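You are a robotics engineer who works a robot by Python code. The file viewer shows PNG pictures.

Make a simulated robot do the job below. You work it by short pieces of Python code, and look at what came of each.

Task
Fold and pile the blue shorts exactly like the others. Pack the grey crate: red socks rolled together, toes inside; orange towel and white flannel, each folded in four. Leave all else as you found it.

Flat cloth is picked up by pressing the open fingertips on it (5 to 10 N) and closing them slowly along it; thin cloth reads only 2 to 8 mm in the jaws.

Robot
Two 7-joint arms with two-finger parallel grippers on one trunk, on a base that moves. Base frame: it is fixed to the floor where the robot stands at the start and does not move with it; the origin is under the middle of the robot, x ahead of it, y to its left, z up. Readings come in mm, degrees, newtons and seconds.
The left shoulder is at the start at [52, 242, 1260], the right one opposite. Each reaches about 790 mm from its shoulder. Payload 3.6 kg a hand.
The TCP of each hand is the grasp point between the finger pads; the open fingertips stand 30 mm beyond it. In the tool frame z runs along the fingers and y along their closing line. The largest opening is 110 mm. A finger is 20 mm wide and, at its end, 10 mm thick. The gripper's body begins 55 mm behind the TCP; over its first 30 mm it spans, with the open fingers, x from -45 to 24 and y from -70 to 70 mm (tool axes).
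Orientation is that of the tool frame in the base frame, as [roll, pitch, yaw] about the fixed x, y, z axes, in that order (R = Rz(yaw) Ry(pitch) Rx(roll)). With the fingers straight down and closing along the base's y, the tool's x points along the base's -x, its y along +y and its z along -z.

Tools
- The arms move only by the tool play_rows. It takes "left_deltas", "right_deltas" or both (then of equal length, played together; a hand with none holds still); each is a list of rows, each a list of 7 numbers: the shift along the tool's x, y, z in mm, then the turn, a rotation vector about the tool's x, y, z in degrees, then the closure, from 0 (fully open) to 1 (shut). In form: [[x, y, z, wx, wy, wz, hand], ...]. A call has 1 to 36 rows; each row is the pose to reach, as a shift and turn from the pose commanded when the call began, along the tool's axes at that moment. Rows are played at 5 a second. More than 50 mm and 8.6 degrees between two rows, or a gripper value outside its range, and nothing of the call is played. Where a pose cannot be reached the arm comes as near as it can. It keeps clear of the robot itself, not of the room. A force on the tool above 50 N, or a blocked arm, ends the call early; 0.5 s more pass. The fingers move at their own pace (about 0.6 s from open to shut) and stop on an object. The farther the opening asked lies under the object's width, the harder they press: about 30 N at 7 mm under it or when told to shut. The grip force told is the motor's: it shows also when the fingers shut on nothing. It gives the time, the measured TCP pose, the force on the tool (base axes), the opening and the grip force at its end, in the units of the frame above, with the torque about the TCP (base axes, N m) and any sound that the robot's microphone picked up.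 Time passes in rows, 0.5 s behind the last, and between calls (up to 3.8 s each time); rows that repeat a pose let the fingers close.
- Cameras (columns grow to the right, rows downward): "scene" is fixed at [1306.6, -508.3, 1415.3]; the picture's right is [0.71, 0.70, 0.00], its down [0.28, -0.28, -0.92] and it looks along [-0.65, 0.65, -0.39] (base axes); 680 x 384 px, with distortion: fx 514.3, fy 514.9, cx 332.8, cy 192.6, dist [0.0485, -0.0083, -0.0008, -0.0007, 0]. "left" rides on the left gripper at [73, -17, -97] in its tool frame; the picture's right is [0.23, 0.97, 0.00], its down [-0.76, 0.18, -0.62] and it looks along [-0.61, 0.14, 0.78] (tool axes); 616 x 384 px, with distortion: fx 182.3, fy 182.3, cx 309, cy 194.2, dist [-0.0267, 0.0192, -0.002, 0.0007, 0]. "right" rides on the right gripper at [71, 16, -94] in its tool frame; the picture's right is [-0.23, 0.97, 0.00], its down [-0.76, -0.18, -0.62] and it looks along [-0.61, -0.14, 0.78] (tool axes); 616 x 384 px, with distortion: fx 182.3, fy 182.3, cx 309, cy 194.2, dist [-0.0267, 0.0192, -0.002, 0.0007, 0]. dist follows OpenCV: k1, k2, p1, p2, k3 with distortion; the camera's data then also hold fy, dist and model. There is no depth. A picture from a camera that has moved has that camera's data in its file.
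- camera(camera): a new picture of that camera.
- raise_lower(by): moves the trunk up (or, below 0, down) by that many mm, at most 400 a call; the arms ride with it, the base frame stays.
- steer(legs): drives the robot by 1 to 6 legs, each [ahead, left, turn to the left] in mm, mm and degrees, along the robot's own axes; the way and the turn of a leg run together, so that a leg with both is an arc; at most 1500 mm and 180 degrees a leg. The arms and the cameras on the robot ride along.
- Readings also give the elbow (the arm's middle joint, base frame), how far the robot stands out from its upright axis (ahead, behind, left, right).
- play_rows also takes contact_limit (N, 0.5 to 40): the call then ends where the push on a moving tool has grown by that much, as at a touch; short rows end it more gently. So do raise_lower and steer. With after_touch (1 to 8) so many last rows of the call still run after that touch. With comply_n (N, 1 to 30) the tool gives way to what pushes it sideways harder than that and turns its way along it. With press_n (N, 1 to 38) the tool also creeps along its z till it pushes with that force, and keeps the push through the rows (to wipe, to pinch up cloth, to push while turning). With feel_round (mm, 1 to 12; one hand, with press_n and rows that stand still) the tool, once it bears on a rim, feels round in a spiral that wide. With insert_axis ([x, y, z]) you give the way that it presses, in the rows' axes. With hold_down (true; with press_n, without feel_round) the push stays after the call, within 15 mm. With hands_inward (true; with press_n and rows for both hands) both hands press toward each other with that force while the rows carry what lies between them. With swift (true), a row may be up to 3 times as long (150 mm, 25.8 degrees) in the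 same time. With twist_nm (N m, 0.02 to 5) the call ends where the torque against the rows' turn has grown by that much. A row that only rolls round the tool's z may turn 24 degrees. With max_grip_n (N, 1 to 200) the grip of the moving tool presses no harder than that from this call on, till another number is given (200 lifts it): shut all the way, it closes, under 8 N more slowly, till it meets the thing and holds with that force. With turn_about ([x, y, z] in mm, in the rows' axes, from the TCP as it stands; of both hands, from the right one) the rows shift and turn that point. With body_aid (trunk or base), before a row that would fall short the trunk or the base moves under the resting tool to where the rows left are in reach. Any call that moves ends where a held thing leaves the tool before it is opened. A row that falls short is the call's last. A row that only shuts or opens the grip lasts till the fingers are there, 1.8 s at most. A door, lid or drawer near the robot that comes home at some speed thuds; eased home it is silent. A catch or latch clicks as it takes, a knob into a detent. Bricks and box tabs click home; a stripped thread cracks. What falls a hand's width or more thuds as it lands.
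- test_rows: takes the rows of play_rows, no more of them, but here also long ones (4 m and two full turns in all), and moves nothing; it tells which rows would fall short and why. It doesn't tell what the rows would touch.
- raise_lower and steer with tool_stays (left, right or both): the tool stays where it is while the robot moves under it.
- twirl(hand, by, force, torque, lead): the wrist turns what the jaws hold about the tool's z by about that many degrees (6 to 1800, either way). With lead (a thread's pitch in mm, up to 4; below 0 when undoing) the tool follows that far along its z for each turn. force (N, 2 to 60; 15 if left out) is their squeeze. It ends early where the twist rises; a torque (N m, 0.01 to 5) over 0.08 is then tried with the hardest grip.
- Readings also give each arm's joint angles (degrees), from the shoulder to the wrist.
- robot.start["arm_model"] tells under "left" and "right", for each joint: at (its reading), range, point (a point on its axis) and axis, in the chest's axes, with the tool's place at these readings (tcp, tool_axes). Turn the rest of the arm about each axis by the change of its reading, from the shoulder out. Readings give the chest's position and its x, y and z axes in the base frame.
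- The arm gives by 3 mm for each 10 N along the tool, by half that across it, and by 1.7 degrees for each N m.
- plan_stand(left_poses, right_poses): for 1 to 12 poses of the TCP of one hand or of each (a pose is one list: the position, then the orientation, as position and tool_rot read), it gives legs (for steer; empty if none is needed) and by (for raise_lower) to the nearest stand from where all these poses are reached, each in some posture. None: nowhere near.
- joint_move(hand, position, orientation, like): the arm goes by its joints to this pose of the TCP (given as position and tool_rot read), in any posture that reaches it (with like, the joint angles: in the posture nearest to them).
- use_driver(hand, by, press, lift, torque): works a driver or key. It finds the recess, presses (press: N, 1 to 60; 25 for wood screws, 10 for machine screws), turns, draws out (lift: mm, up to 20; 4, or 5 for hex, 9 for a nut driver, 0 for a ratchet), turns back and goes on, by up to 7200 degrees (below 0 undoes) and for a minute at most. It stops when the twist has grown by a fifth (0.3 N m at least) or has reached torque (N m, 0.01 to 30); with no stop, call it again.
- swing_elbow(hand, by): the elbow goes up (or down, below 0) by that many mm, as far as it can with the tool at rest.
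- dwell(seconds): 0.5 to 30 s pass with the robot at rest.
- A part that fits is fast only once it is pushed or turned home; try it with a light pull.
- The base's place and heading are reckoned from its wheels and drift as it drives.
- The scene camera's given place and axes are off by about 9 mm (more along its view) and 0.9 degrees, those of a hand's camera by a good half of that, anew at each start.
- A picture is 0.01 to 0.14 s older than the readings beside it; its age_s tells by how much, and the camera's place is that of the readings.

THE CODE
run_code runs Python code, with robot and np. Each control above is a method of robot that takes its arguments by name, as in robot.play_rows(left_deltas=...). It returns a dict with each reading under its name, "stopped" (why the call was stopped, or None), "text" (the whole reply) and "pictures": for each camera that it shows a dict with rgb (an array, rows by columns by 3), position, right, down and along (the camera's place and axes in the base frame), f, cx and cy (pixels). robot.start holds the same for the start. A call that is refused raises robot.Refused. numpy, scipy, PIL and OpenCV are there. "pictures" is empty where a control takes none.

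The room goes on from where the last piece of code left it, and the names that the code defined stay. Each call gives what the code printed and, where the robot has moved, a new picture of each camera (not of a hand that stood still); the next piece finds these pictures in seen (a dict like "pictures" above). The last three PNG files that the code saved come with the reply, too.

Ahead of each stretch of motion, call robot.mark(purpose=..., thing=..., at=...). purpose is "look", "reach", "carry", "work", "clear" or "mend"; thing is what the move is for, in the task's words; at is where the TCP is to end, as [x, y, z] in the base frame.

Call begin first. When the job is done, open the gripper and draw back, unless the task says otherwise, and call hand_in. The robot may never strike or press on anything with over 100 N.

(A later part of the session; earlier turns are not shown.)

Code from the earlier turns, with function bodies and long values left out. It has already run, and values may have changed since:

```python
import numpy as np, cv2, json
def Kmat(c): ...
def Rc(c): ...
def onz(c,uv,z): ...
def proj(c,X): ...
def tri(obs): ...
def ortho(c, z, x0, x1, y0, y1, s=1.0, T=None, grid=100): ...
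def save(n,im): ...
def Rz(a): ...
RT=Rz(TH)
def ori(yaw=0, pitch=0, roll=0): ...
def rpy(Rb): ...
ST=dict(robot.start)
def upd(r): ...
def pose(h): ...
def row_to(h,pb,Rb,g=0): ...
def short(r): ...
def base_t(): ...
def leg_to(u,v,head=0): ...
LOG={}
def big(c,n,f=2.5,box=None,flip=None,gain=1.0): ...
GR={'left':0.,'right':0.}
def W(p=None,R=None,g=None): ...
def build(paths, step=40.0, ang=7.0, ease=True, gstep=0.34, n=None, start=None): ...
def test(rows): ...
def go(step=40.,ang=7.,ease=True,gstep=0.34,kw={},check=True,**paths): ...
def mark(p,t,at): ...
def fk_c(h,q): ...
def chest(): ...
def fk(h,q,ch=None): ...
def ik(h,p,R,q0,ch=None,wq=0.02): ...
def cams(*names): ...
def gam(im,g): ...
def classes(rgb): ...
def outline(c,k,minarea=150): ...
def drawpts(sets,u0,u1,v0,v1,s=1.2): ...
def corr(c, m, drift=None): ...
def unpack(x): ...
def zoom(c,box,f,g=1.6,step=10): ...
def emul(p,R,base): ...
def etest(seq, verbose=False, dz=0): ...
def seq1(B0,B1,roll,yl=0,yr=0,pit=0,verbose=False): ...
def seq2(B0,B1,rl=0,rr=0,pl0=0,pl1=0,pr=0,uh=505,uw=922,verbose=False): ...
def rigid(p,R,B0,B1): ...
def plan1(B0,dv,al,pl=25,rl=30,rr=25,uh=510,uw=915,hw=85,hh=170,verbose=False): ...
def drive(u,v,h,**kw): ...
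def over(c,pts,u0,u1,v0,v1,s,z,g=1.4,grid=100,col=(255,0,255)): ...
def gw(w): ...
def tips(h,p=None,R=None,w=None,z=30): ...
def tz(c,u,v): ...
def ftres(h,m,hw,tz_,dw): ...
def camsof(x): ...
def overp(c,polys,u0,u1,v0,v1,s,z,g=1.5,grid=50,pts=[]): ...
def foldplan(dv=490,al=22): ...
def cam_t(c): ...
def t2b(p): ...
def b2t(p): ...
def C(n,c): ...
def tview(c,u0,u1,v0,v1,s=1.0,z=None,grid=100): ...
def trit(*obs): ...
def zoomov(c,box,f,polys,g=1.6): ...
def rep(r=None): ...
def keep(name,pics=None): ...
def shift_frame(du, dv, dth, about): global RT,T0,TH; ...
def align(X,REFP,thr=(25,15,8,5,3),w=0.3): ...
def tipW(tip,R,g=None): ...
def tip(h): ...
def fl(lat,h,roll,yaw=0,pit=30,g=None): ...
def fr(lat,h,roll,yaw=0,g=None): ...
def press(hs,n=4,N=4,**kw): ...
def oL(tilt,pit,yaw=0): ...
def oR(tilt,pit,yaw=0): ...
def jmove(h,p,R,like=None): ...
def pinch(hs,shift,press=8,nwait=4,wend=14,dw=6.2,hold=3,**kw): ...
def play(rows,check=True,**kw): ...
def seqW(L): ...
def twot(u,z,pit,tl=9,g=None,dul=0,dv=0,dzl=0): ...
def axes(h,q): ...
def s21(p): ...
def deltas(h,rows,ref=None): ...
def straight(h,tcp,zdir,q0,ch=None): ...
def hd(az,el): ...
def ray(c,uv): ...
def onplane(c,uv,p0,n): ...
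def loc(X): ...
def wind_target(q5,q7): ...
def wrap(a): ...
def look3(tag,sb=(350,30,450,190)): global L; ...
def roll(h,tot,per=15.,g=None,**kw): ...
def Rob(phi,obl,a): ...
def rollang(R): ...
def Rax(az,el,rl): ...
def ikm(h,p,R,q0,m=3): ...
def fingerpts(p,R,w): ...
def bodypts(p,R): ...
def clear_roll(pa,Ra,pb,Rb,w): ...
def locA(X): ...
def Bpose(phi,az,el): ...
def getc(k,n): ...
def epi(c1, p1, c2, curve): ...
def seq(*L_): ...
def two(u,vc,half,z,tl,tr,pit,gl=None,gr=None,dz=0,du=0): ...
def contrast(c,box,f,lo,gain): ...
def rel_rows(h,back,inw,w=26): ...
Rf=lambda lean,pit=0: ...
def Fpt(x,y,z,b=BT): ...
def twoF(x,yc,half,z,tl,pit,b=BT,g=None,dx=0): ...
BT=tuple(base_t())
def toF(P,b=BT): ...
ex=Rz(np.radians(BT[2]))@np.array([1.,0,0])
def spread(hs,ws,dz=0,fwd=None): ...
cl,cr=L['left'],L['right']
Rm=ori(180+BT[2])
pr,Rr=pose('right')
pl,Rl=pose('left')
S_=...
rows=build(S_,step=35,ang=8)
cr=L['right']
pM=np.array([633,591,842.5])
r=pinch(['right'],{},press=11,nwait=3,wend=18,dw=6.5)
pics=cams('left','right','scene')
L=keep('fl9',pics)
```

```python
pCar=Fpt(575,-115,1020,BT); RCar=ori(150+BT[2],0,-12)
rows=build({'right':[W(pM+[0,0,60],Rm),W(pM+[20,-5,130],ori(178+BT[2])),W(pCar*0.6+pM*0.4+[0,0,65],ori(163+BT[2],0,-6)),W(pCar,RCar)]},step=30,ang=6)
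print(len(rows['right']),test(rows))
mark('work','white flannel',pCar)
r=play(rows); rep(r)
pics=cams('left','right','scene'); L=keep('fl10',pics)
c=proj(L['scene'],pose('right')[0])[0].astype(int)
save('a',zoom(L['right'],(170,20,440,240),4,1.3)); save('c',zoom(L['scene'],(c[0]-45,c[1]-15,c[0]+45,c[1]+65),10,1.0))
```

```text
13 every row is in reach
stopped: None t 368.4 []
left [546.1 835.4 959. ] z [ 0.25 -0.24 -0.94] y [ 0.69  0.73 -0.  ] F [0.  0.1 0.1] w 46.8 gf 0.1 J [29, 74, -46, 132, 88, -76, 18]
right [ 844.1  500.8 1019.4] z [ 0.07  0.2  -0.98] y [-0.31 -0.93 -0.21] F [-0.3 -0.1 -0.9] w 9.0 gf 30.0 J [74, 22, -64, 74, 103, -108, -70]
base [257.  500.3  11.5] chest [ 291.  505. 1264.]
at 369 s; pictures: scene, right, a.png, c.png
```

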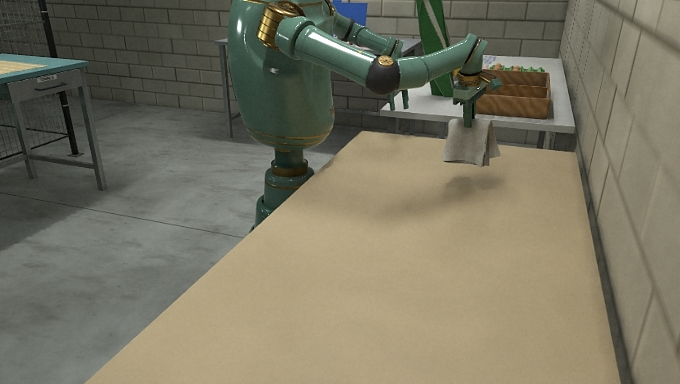

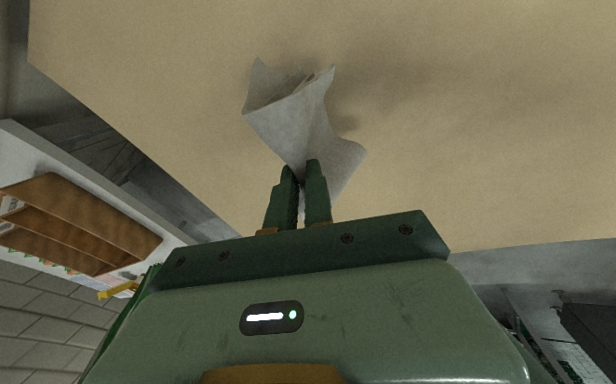

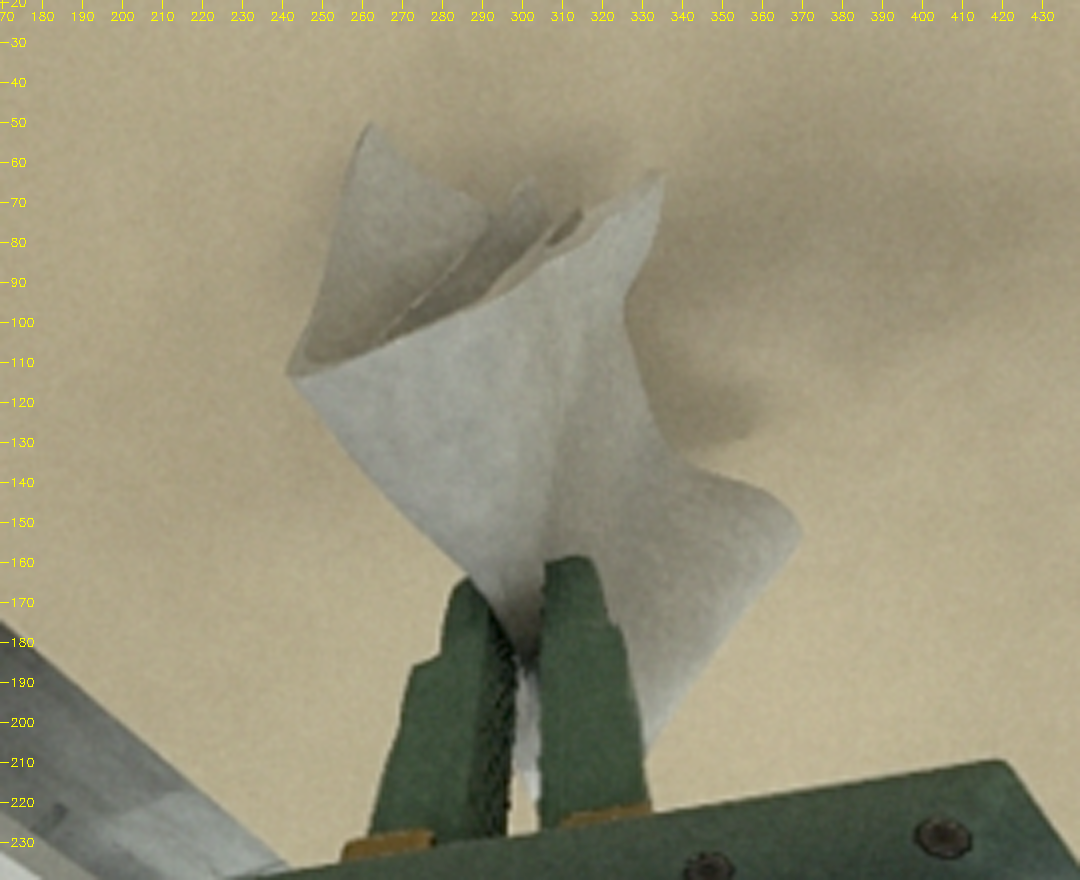

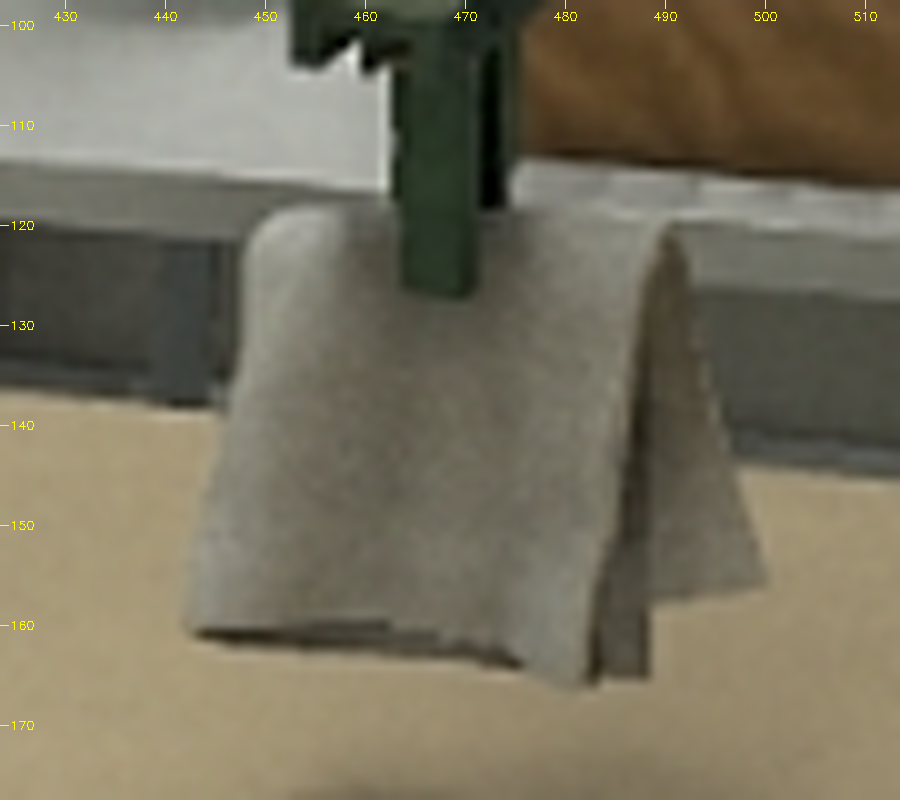

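```python
mark('carry','white flannel',[798,-432,1020])
r=drive(240,-615,30); rep(r)
pics=cams('left','right','scene'); L=keep('fl11',pics)
save('a',zoom(L['right'],(200,0,616,250),3,1.4))
```

```text
leg [ -412.8 -1041.4    18.5]
stopped: None t 376.4 []
left [ 391.9 -215.8  959. ] z [ 0.31 -0.15 -0.94] y [ 0.42  0.91 -0.  ] F [-0.4 -0.2  0.2] w 46.8 gf 0.1 J [29, 74, -46, 132, 88, -76, 18]
right [ 778.8 -439.6 1019.6] z [ 0.    0.21 -0.98] y [-0.01 -0.98 -0.21] F [-0.2 -0.1 -1. ] w 8.6 gf 29.7 J [74, 22, -64, 74, 103, -108, -69]
base [ 225.8 -626.    29.3] chest [ 253. -610. 1264.]
at 377 s; pictures: scene, right, left, a.png
```

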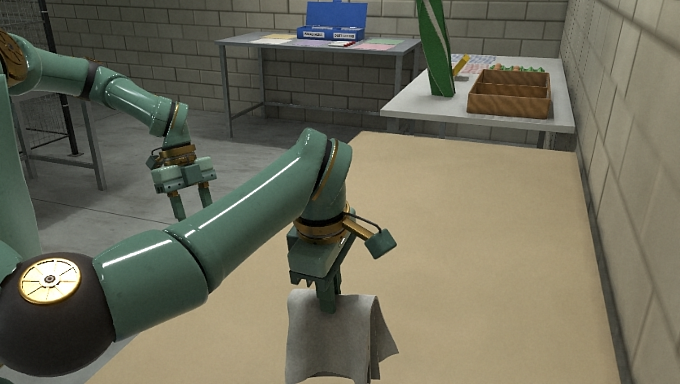

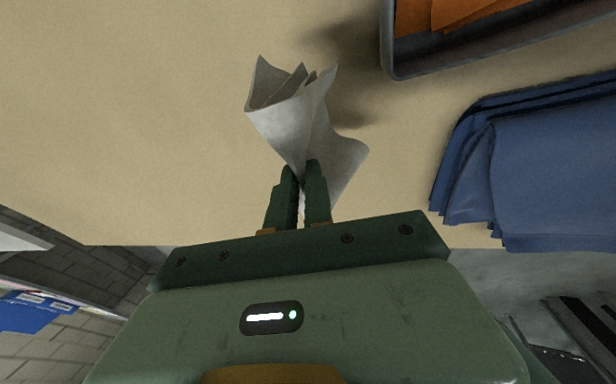

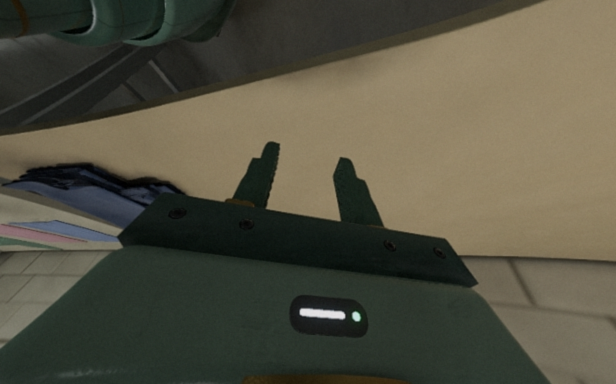

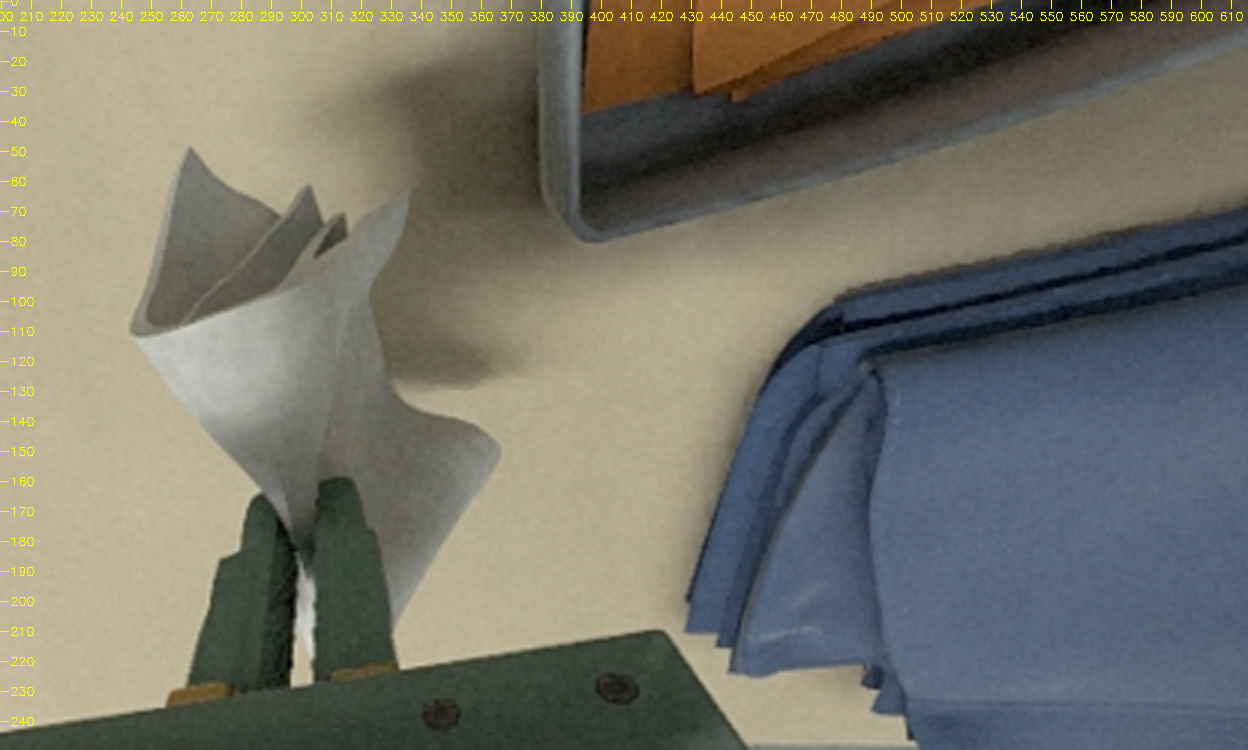

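```python
cr,cs=L['right'],L['scene']
print('rim',onz(cr,[(393,81),(389,0),(616,15),(500,53)],893).round(0).tolist(),'foot',onz(cr,[(380,62),(379,5)],802).round(0).tolist())
print('towel',onz(cr,[(394,37),(431,32),(444,34),(431,0),(530,0)],822).round(0).tolist())
t=tip('right'); print(t.round())
c10=LOG['fl10']['scene']; 
for a,b in [((263,49),(399,351)),((336,64),(371,384))]:
    X,e=trit((cr,a),(cs,b)); print((X-t).round(),e)
```

```text
rim [[815.0, -515.0, 893.0], [872.0, -509.0, 893.0], [817.0, -648.0, 893.0], [816.0, -595.0, 893.0]] foot [[823.0, -509.0, 802.0], [878.0, -508.0, 802.0]]
towel [[846.0, -523.0, 822.0], [840.0, -560.0, 822.0], [835.0, -573.0, 822.0], [866.0, -556.0, 822.0], [838.0, -637.0, 822.0]]
[ 779. -433.  990.]
[ 87.  40. -96.] [[3.2, 4.5], [3.1, -0.5]]
[  61.  -27. -106.] [[0.2, 0.5], [0.3, 0.1]]
at 377 s; pictures: none, as the robot has not moved
```

```python
c18=LOG['towel18']['right']; c11=L['right']
print('crate corner 18',onz(c18,[(216,204),(400,182),(128,56)],893).round(0).tolist(),'now',onz(c11,[(393,81),(500,53),(389,0)],893).round(0).tolist())
off=onz(c11,(393,81),893)-onz(c18,(214,204),893); print(off)
c18s=dict(c18); c18s['position']=np.array(c18['position'])+off
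for nm,a,b in [('top corner',(247,173),(431,32))]:
    print(nm,trit((c18s,a),(c11,b)))
for z in (812,816,820,826): print(z,onz(c18s,[(235,169),(247,173),(381,143),(371,160),(200,96),(365,42)],z).round(0)[:,:2].tolist(),onz(c11,[(431,32),(444,34)],z).round(0)[:,:2].tolist())
save('a',zoom(c11,(385,0,545,60),7,2.0,step=10)); save('b',zoom(c18,(190,80,330,185),8,1.3))
```

```text
crate corner 18 [[807.0, -523.0, 893.0], [816.0, -824.0, 893.0], [1025.0, -521.0, 893.0]] now [[815.0, -515.0, 893.0], [816.0, -595.0, 893.0], [872.0, -509.0, 893.0]]
[6.99054394 3.96927212 0.        ]
top corner (array([ 840. , -559.2,  827.7]), [[-0.2, -0.3], [0.1, 0.6]])
812 [[846.0, -524.0], [833.0, -548.0], [852.0, -807.0], [826.0, -790.0], [983.0, -521.0], [985.0, -792.0]] [[840.0, -563.0], [834.0, -576.0]]
816 [[847.0, -527.0], [835.0, -551.0], [854.0, -807.0], [827.0, -790.0], [983.0, -524.0], [985.0, -792.0]] [[840.0, -562.0], [835.0, -575.0]]
820 [[849.0, -530.0], [836.0, -554.0], [855.0, -806.0], [829.0, -790.0], [982.0, -528.0], [984.0, -792.0]] [[840.0, -561.0], [835.0, -574.0]]
826 [[851.0, -535.0], [839.0, -558.0], [857.0, -806.0], [831.0, -790.0], [982.0, -533.0], [984.0, -791.0]] [[840.0, -559.0], [835.0, -572.0]]
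at 377 s; pictures: a.png, b.png
```

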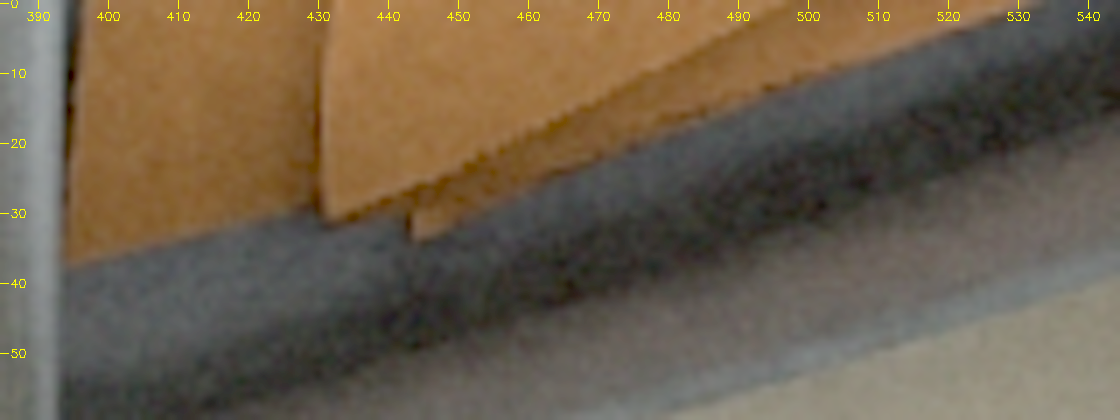

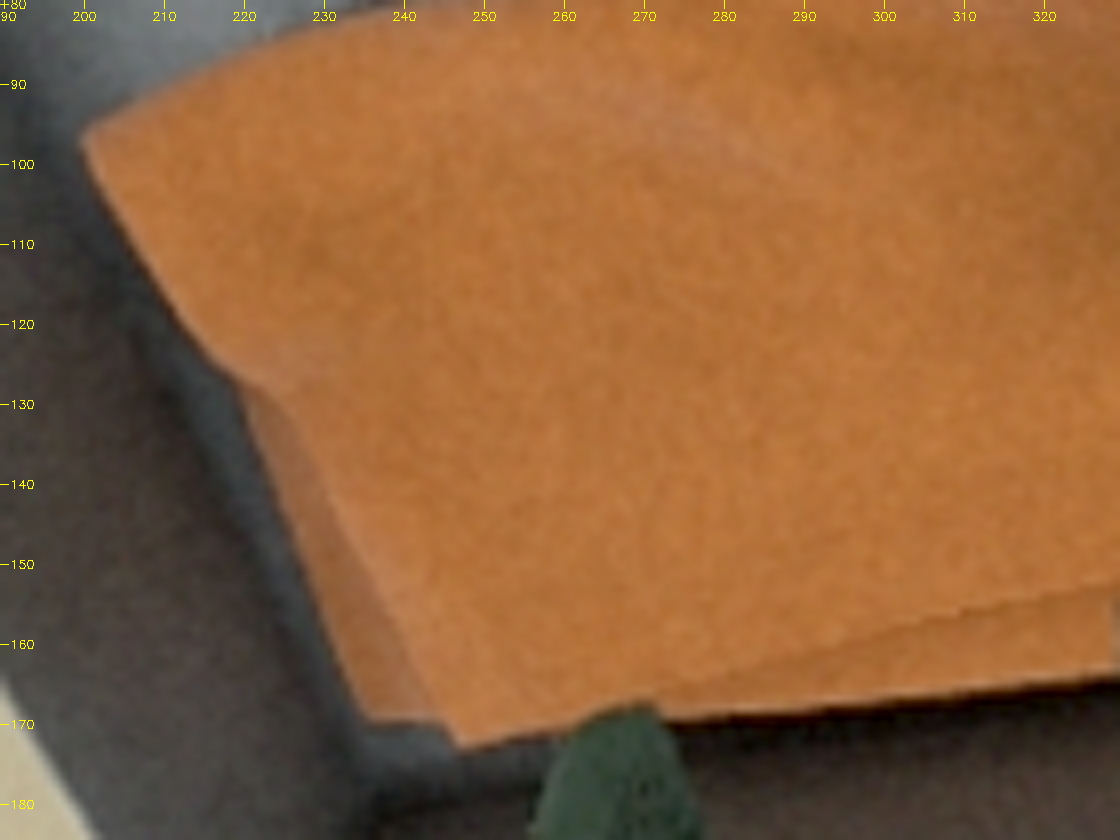

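```python
BT2=(248,-650,-30)
sq=[(BT2,{'left':(np.array(p,float),R)}) for p,R in [([925,-545,960],ori(-90)),([930,-557,840],ori(-90)),([930,-600,900],ori(-90,0)),([930,-690,980],ori(-90,-15)),([930,-592,850],ori(-90))]]
print(etest(sq))
pL_,RL_=emul(np.array([922,-535,965.]),ori(-90),BT2)
b=base_t(); pR_=Fpt(500,-200,1065,b); pr,Rr=pose('right')
rows=build({'left':[W(pL_,RL_,gw(52))],'right':[W(pR_,Rr)]},step=40)
print(pL_.round(),pR_.round(),len(rows['left']),test(rows))
```

```text
every row is in reach
[471.  12. 965.] [ 760. -556. 1065.] 8 every row is in reach
at 379 s; pictures: scene
```

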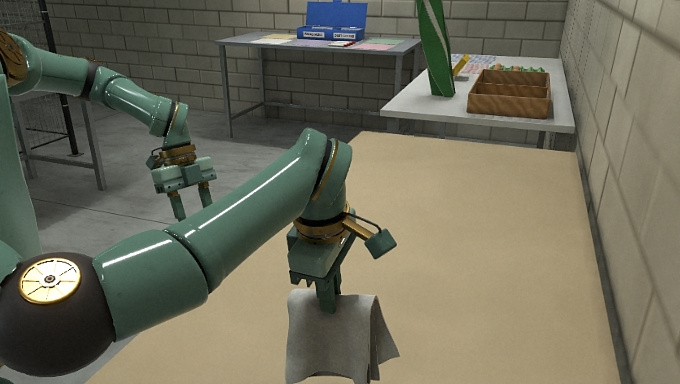

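```python
mark('mend','orange towel',[922,-535,965])
r=play(rows); 
r=drive(*BT2); rep(r)
pics=cams('left','right','scene'); L=keep('fix0',pics); cl=L['left']
save('a',zoom(cl,(130,0,480,240),3,1.8)); save('b',over(cl,np.array([tip('left')]),790,1040,-850,-480,3.0,820,g=1.8,grid=50))
```

```text
leg [ 23.4 -25.1 -59.3]
stopped: None t 383.6 []
left [ 923.9 -546.4  964.5] z [ 0. -0. -1.] y [ 1.   -0.02  0.  ] F [-0.   0.1  0.2] w 52.7 gf 0.0 J [60, 50, -50, 70, 103, -114, -11]
right [  574.1 -1078.5  1065. ] z [ 0.18  0.1  -0.98] y [-0.85 -0.48 -0.2 ] F [-0.1 -0.2 -1. ] w 9.2 gf 29.8 J [74, 44, -63, 101, 116, -113, -61]
base [ 250.9 -648.   -30.4] chest [ 276. -665. 1264.]
at 384 s; pictures: scene, right, left, a.png, b.png
```

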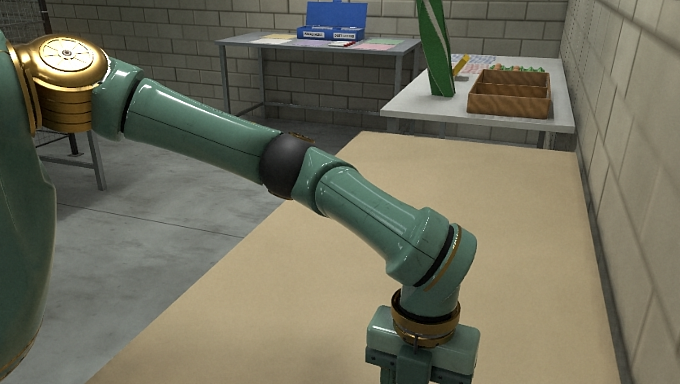

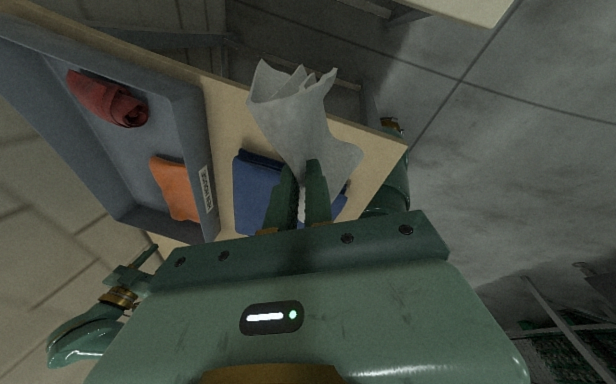

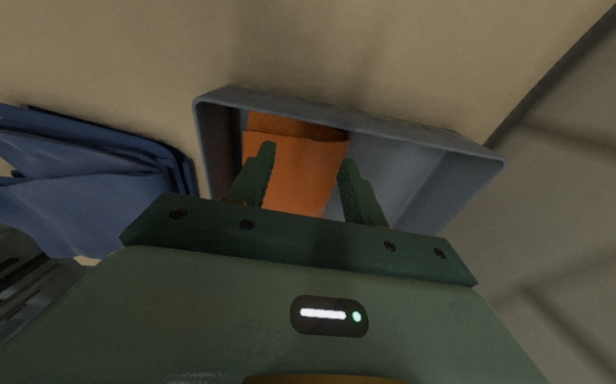

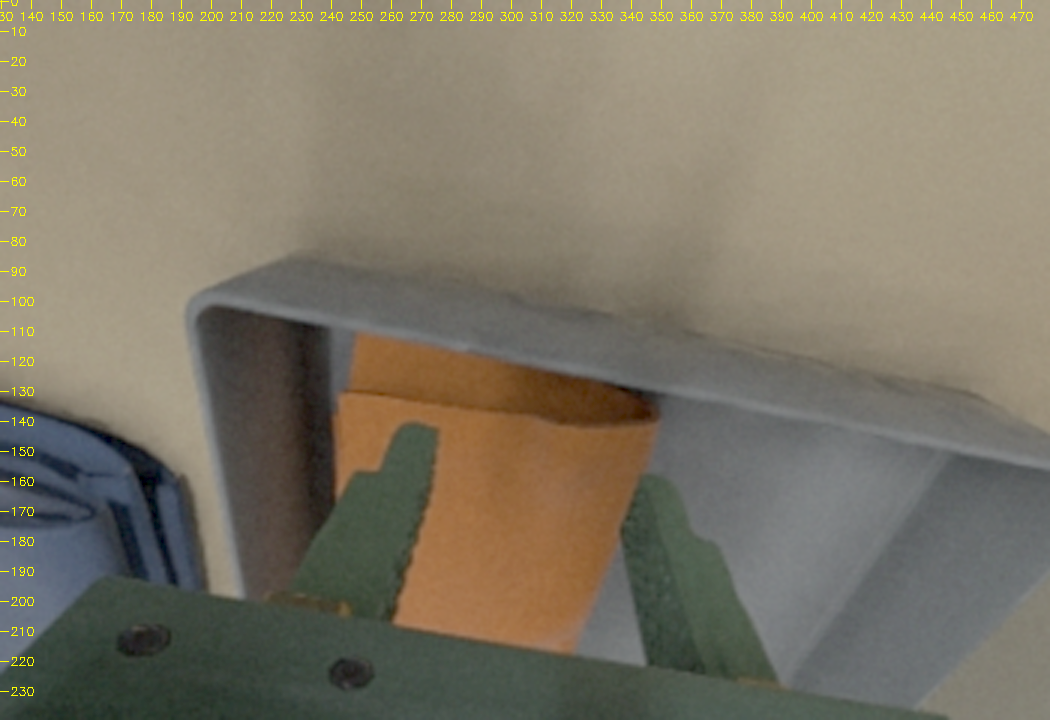

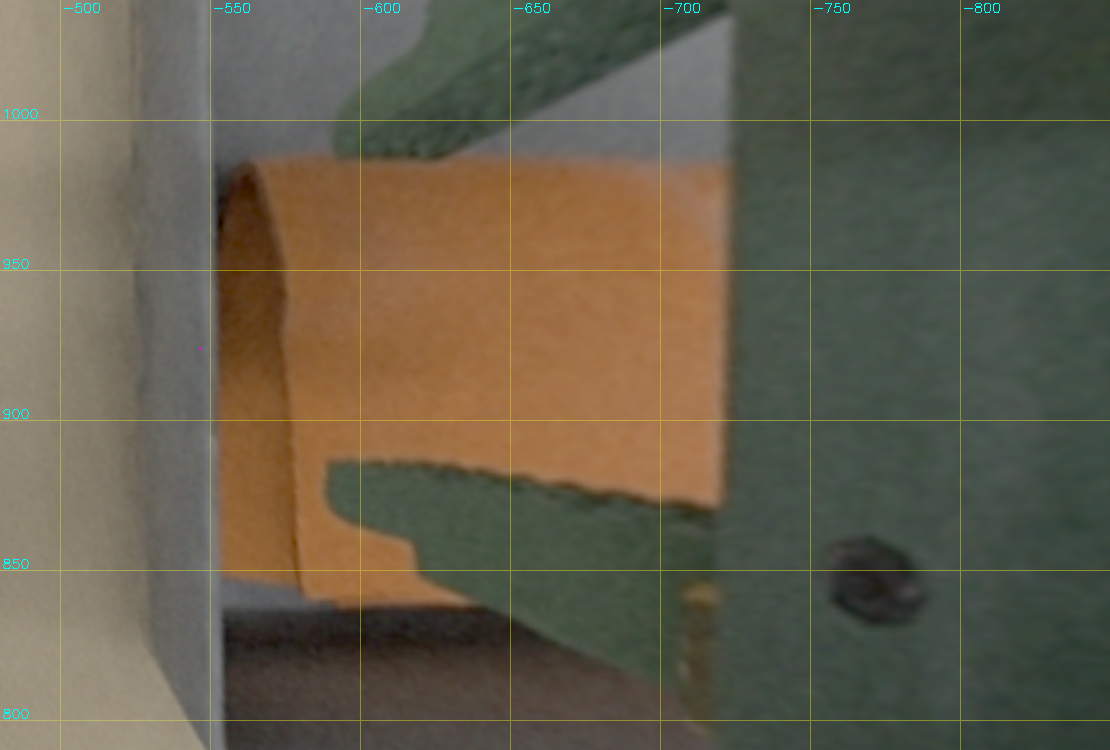

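```python
cl,cr=L['left'],L['right']
print('rim inner',onz(cl,[(200,101),(300,120),(400,141),(490,156)],893).round(0).tolist(),'outer',onz(cl,[(196,96)],893).round(0))
c11s=dict(c11); off2=onz(cl,(192,101),893)-onz(c11,(392,81),893); print(off2); c11s['position']=np.array(c11['position'])+off2
c18t=dict(c18s); c18t['position']=np.array(c18s['position'])+off2
print('L1 near',trit((cl,(243,130.5)),(c18t,(247,173))),'far loop',trit((cl,(349,137)),(c18t,(200,96))),'notch',trit((cl,(318,141)),(c18t,(217,124))))
print('lower',onz(cl,[(240.5,138)],812).round(0))
print('fold by right cam',onz(cr,[(150,157),(184,165),(186,162)],820).round(0).tolist(), 'socks',onz(cr,[(137,116),(72,72)],830).round(0).tolist(),'crate',onz(cr,[(183,87),(205,243),(122,222)],893).round(0).tolist())
save('a',zoom(cr,(110,130,230,240),8,1.8))
```

```text
rim inner [[825.0, -533.0, 893.0], [913.0, -530.0, 893.0], [1014.0, -529.0, 893.0], [1115.0, -525.0, 893.0]] outer [ 822. -529.  893.]
[  3.60502932 -20.3774383    0.        ]
L1 near (array([ 842.8, -578.7,  826.4]), [[-0.2, -0.0], [-0.0, -0.1]]) far loop (array([ 983.4, -556.8,  829.9]), [[1.2, 0.2], [0.8, 1.0]]) notch (array([ 941. , -568.7,  835.9]), [[-0.7, -0.1], [-0.4, -0.6]])
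lower [ 835. -596.  812.]
fold by right cam [[1005.0, -788.0, 820.0], [904.0, -804.0, 820.0], [896.0, -817.0, 820.0]] socks [[983.0, -913.0, 830.0], [1088.0, -959.0, 830.0]] crate [[801.0, -1044.0, 893.0], [827.0, -559.0, 893.0], [1138.0, -500.0, 893.0]]
at 384 s; pictures: a.png
```

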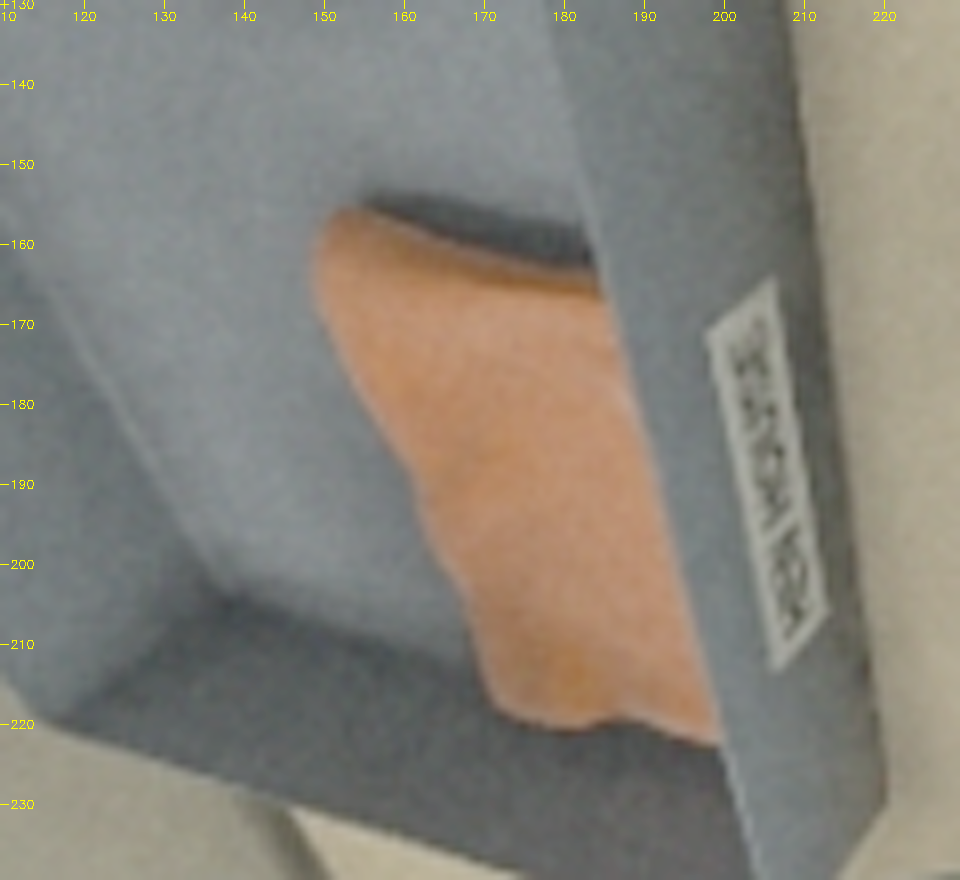

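```python
RLx=ori(-90); pX=np.array([905,-578,848.])
mark('mend','orange towel',pX)
r=go(step=30,left=[W(pX+[3,4,55],RLx,gw(50)),W(pX,RLx,gw(50))]); rep(r)
pics=cams('left'); L=keep('fix1',pics); save('a',zoom(L['left'],(170,60,450,240),4,2.0))
```

```text
stopped: None t 386.0 []
left [ 905.4 -578.2  849.9] z [ 0.   -0.01 -1.  ] y [ 1.   -0.01  0.  ] F [-0.6  0.2  5.3] w 49.7 gf 0.1 J [52, 40, -51, 60, 88, -96, -19]
right [  573.6 -1078.7  1065. ] z [ 0.18  0.1  -0.98] y [-0.85 -0.48 -0.21] F [-0.3 -0.1 -0.9] w 9.2 gf 30.4 J [74, 44, -63, 101, 115, -113, -61]
base [ 250.9 -648.   -30.3] chest [ 275. -666. 1264.]
at 386 s; pictures: scene, left, a.png
```

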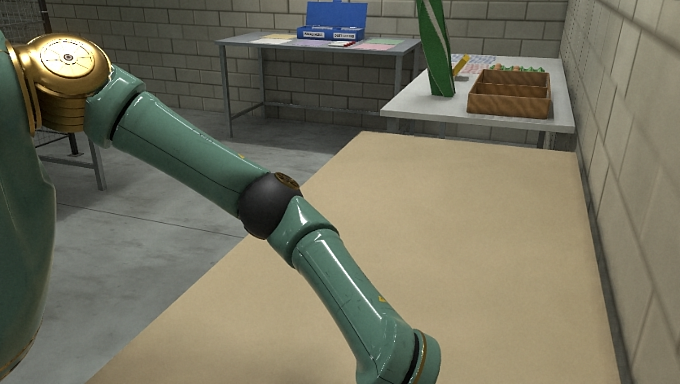

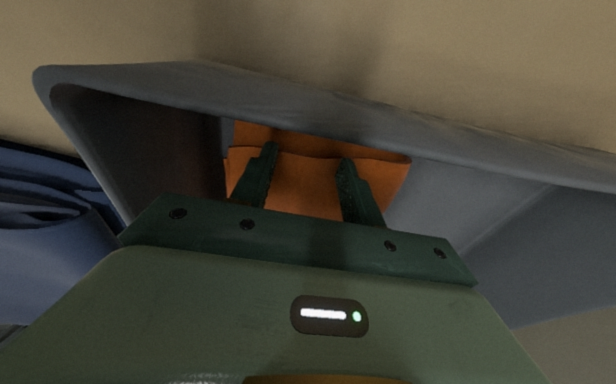

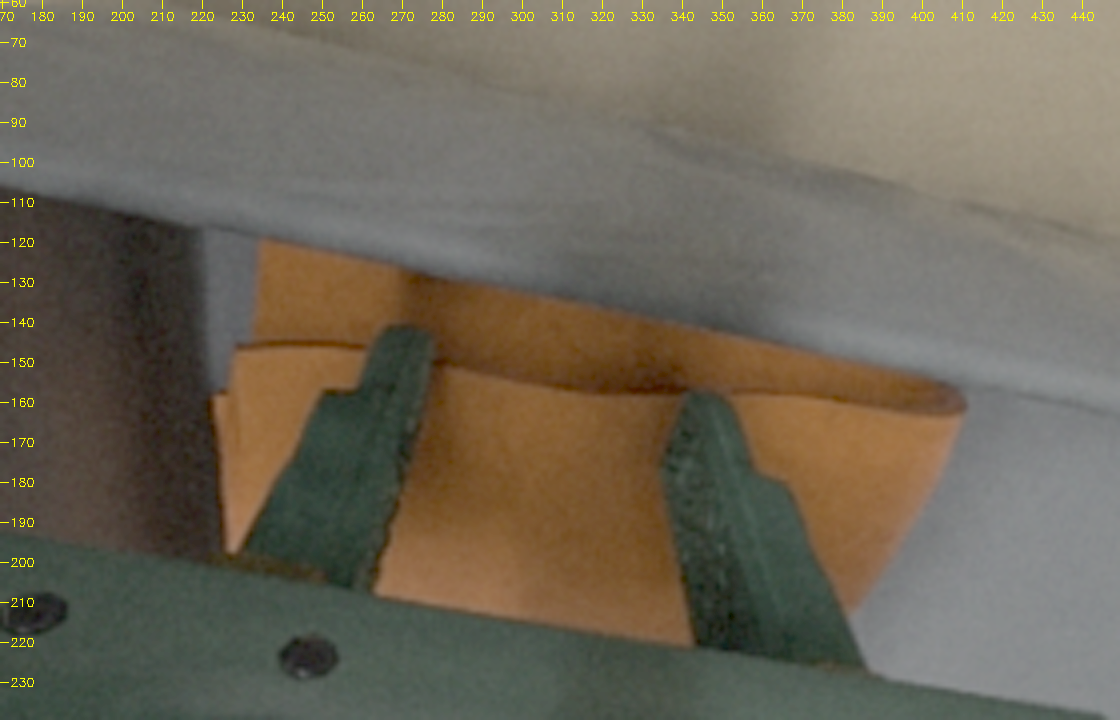

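```python
print(np.array(ST['left_torque'])@RT, np.array(ST['left_wrist_force'])@RT)
cl1=L['left']; cl0=LOG['fix0']['left']
print('lower corner',trit((cl0,(240.5,138)),(cl1,(222,158))),'L1',trit((cl0,(243,130.5)),(cl1,(228,146))),'loop',trit((cl0,(349,137)),(cl1,(411,160))))
print('floor/wall',trit((cl0,(445,152)),(cl1,(553,186))))
for z in (806,809,812): print(z,onz(cl0,[(445,152),(393,223)],z).round(0)[:,0],onz(cl1,[(553,186),(470,247)],z).round(0)[:,0], 'near',onz(cl0,[(238,112)],z).round(0)[0],onz(cl1,[(219,120)],z).round(0)[0])
```

```text
[-0.09241411 -0.05621061 -0.01      ] [-0.5860465   0.16294018  5.3       ]
lower corner (array([ 836.5, -594.3,  816.4]), [[-0.1, -0.1], [0.1, 0.1]]) L1 (array([ 838.3, -586.5,  808.1]), [[0.3, 0.3], [-0.5, -0.4]]) loop (array([ 984. , -559. ,  822.7]), [[0.1, -0.2], [-0.2, 0.4]])
floor/wall (array([1142.8, -557.9,  807.5]), [[-0.8, 1.3], [2.1, -2.0]])
806 [1144. 1144.] [1146. 1149.] near 831.0 832.0
809 [1141. 1141.] [1141. 1143.] near 832.0 833.0
812 [1138. 1138.] [1136. 1138.] near 833.0 835.0
at 386 s; pictures: none, as the robot has not moved
```

```python
r=pinch(['left'],{},press=9,nwait=2,wend=16,dw=6.5); rep(r)
pics=cams('left','right'); L=keep('fix2',pics); save('a',zoom(L['left'],(190,100,420,240),5,2.0))
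```

```text
stopped: None t 388.9 []
left [ 905.2 -578.5  848.1] z [ 0. -0. -1.] y [ 1. -0.  0.] F [-1.4  0.5  9.2] w 9.9 gf 29.5 J [52, 40, -51, 60, 88, -96, -19]
right [  573.1 -1078.7  1065. ] z [ 0.18  0.1  -0.98] y [-0.85 -0.48 -0.21] F [-0.3 -0.1 -1. ] w 9.2 gf 30.1 J [74, 44, -63, 101, 116, -113, -61]
base [ 250.9 -648.   -30.3] chest [ 275. -666. 1264.]
at 389 s; pictures: scene, left, a.png
```

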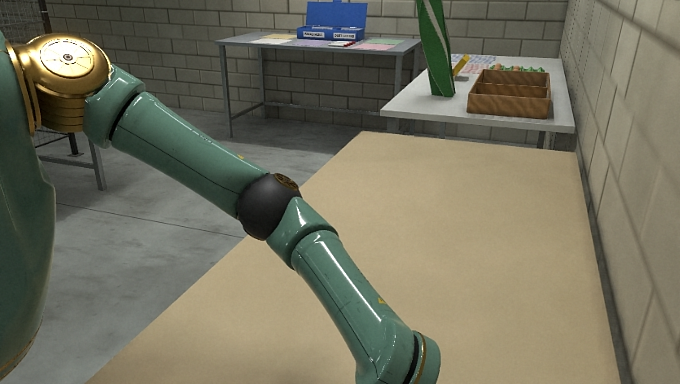

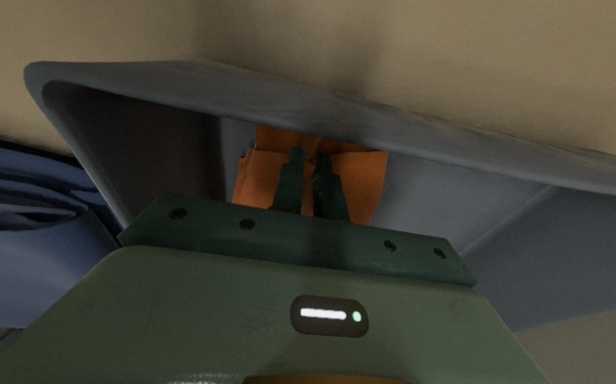

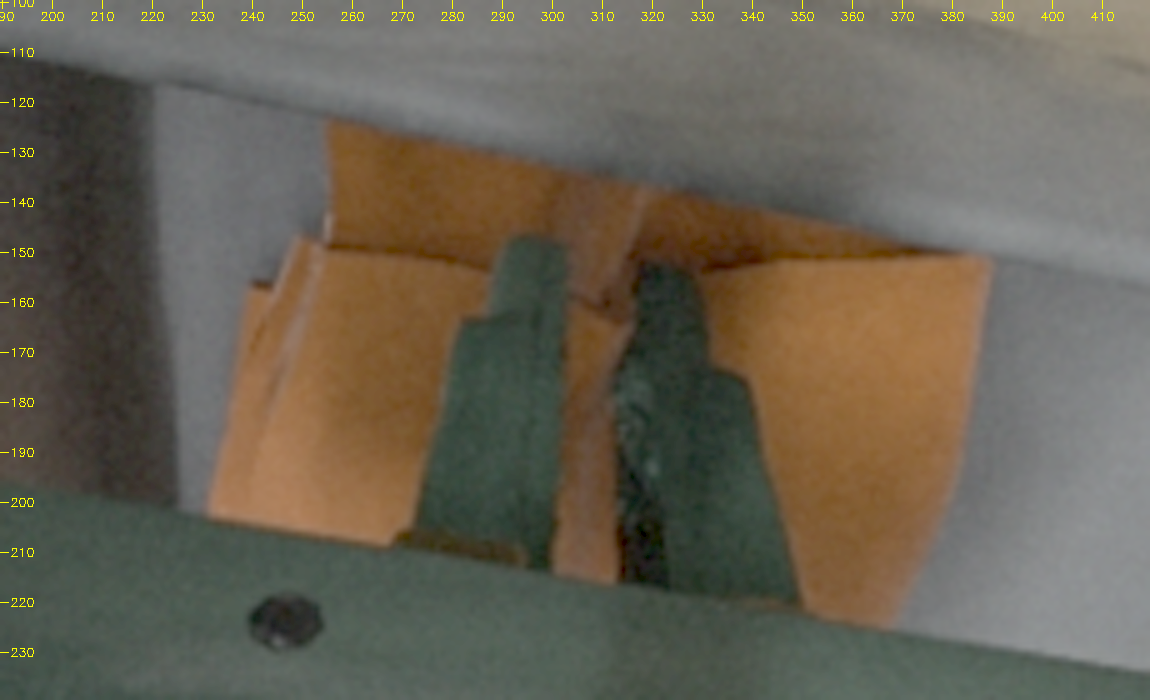

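```python
p,R=pose('left')
r=go(step=10,left=[W(p+[0,-3,26],RLx)]); rep(r)
pics=cams('left','right'); L=keep('fix3',pics); save('a',zoom(L['left'],(190,100,420,240),5,2.0)); save('b',zoom(L['right'],(110,130,230,240),8,1.8))
```

```text
stopped: None t 390.1 []
left [ 905.2 -580.9  875. ] z [-0.  0. -1.] y [ 1. -0. -0.] F [-0.1  0.  -0.5] w 9.5 gf 28.7 J [53, 42, -51, 64, 91, -101, -15]
right [  574.1 -1078.7  1064.8] z [ 0.18  0.1  -0.98] y [-0.85 -0.48 -0.21] F [-0.3  0.1 -0.9] w 9.2 gf 29.8 J [74, 44, -63, 101, 116, -113, -61]
base [ 250.9 -648.   -30.3] chest [ 276. -665. 1264.]
at 390 s; pictures: scene, left, a.png, b.png
```

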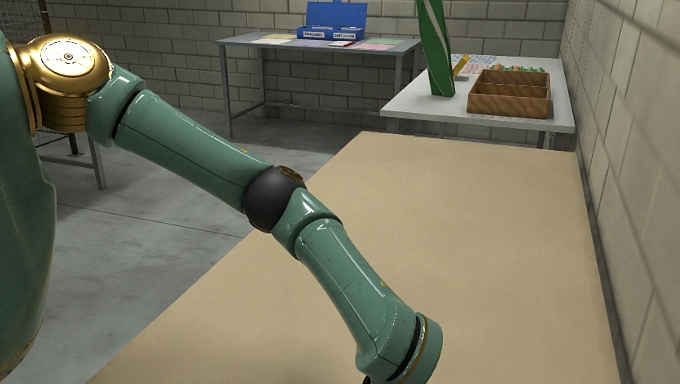

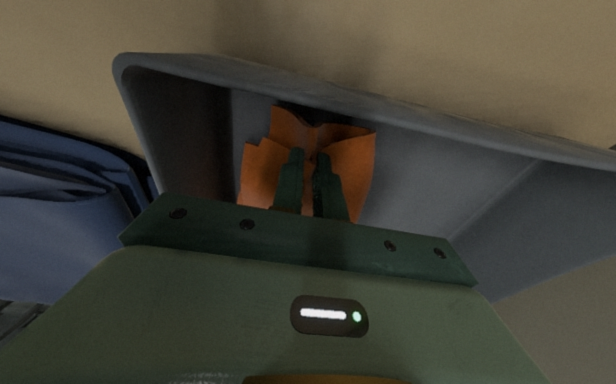

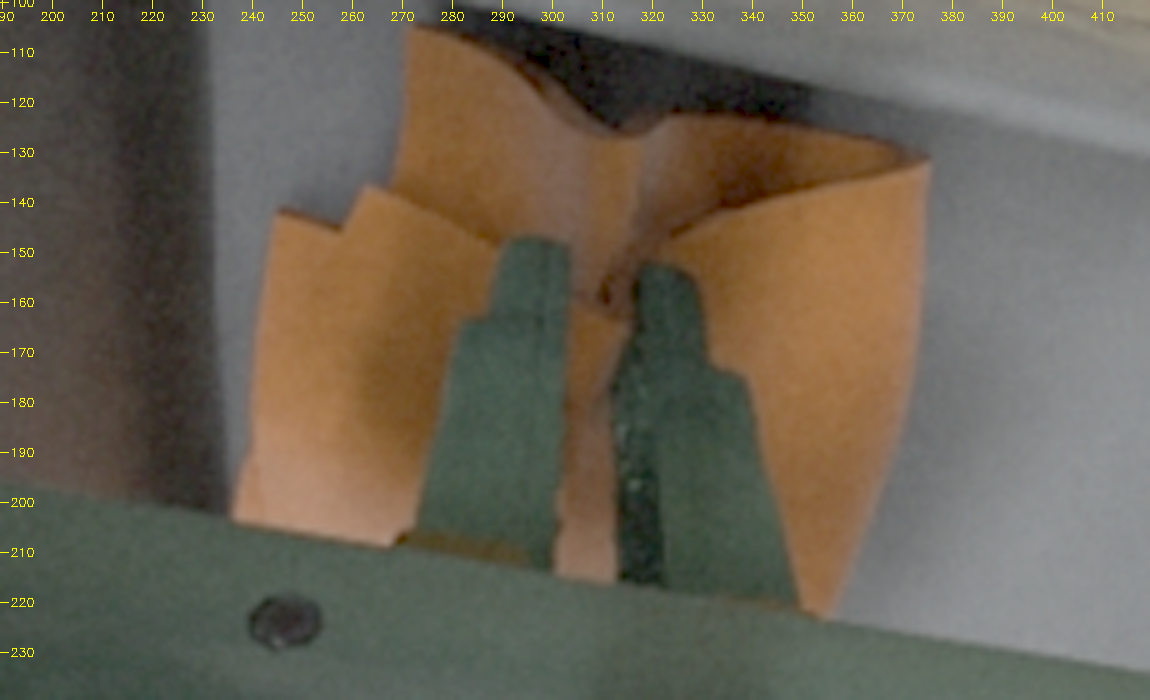

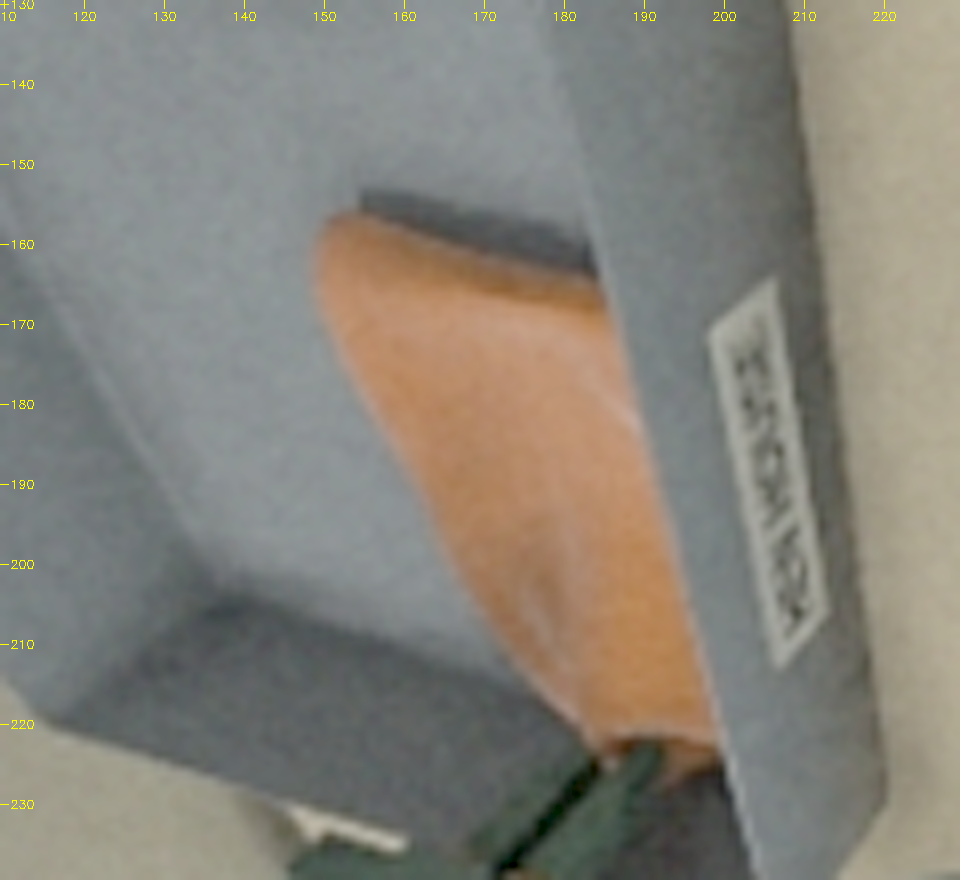

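```python
import inspect
P=cams('left','right')
print(pose('left'),pose('right'),base_t())
```

```text
(array([ 905.20022229, -580.86967742,  875.        ]), array([[ 0.        ,  1.        , -0.        ],
       [ 0.99999391, -0.        ,  0.00349065],
       [ 0.00349065, -0.        , -0.99999391]])) (array([  574.09475927, -1078.67935226,  1064.8       ]), array([[ 0.49089702, -0.85196052,  0.18216305],
       [-0.87120187, -0.48129436,  0.0967628 ],
       [ 0.00523596, -0.20620136, -0.97849557]])) (np.float64(250.9497060397492), np.float64(-647.9570234108919), np.float64(-30.3))
at 390 s; pictures: none, as the robot has not moved
```

```python
K=keep('n0',P)
save('a',np.vstack([cv2.resize(gam(K['left']['rgb'],1.3),None,fx=2,fy=2,interpolation=cv2.INTER_CUBIC),cv2.resize(gam(K['right']['rgb'],1.3),None,fx=2,fy=2,interpolation=cv2.INTER_CUBIC)]))
save('b',over(K['left'],[],780,1160,-900,-480,2.5,825,g=1.2,grid=50))
print(ST['left_grip_width'],ST['left_force'] if 'left_force' in ST else list(ST))
```

```text
9.5 ['stopped', 'text', 't', 'left_position', 'left_tool_rot', 'left_wrist_force', 'left_torque', 'left_grip_width', 'left_gripper_force', 'left_joint angles', 'left_elbow', 'right_position', 'right_tool_rot', 'right_wrist_force', 'right_torque', 'right_grip_width', 'right_gripper_force', 'right_joint angles', 'right_elbow', 'trunk travel left (down, up)', 'robot x, y, heading', 'stands out', 'chest position', 'chest axes', 'pictures', 'arm_model', "right joints allow a turn about the tool's z of", "left joints allow a turn about the tool's z of", 'left_mean force', 'right_mean force', 'right_still pressing with', 'right hand out of reach, approached as far as the arm can', 'stopped in row 7 (right hand)', 'stopped in row 4 (right hand)']
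at 390 s; pictures: a.png, b.png
```

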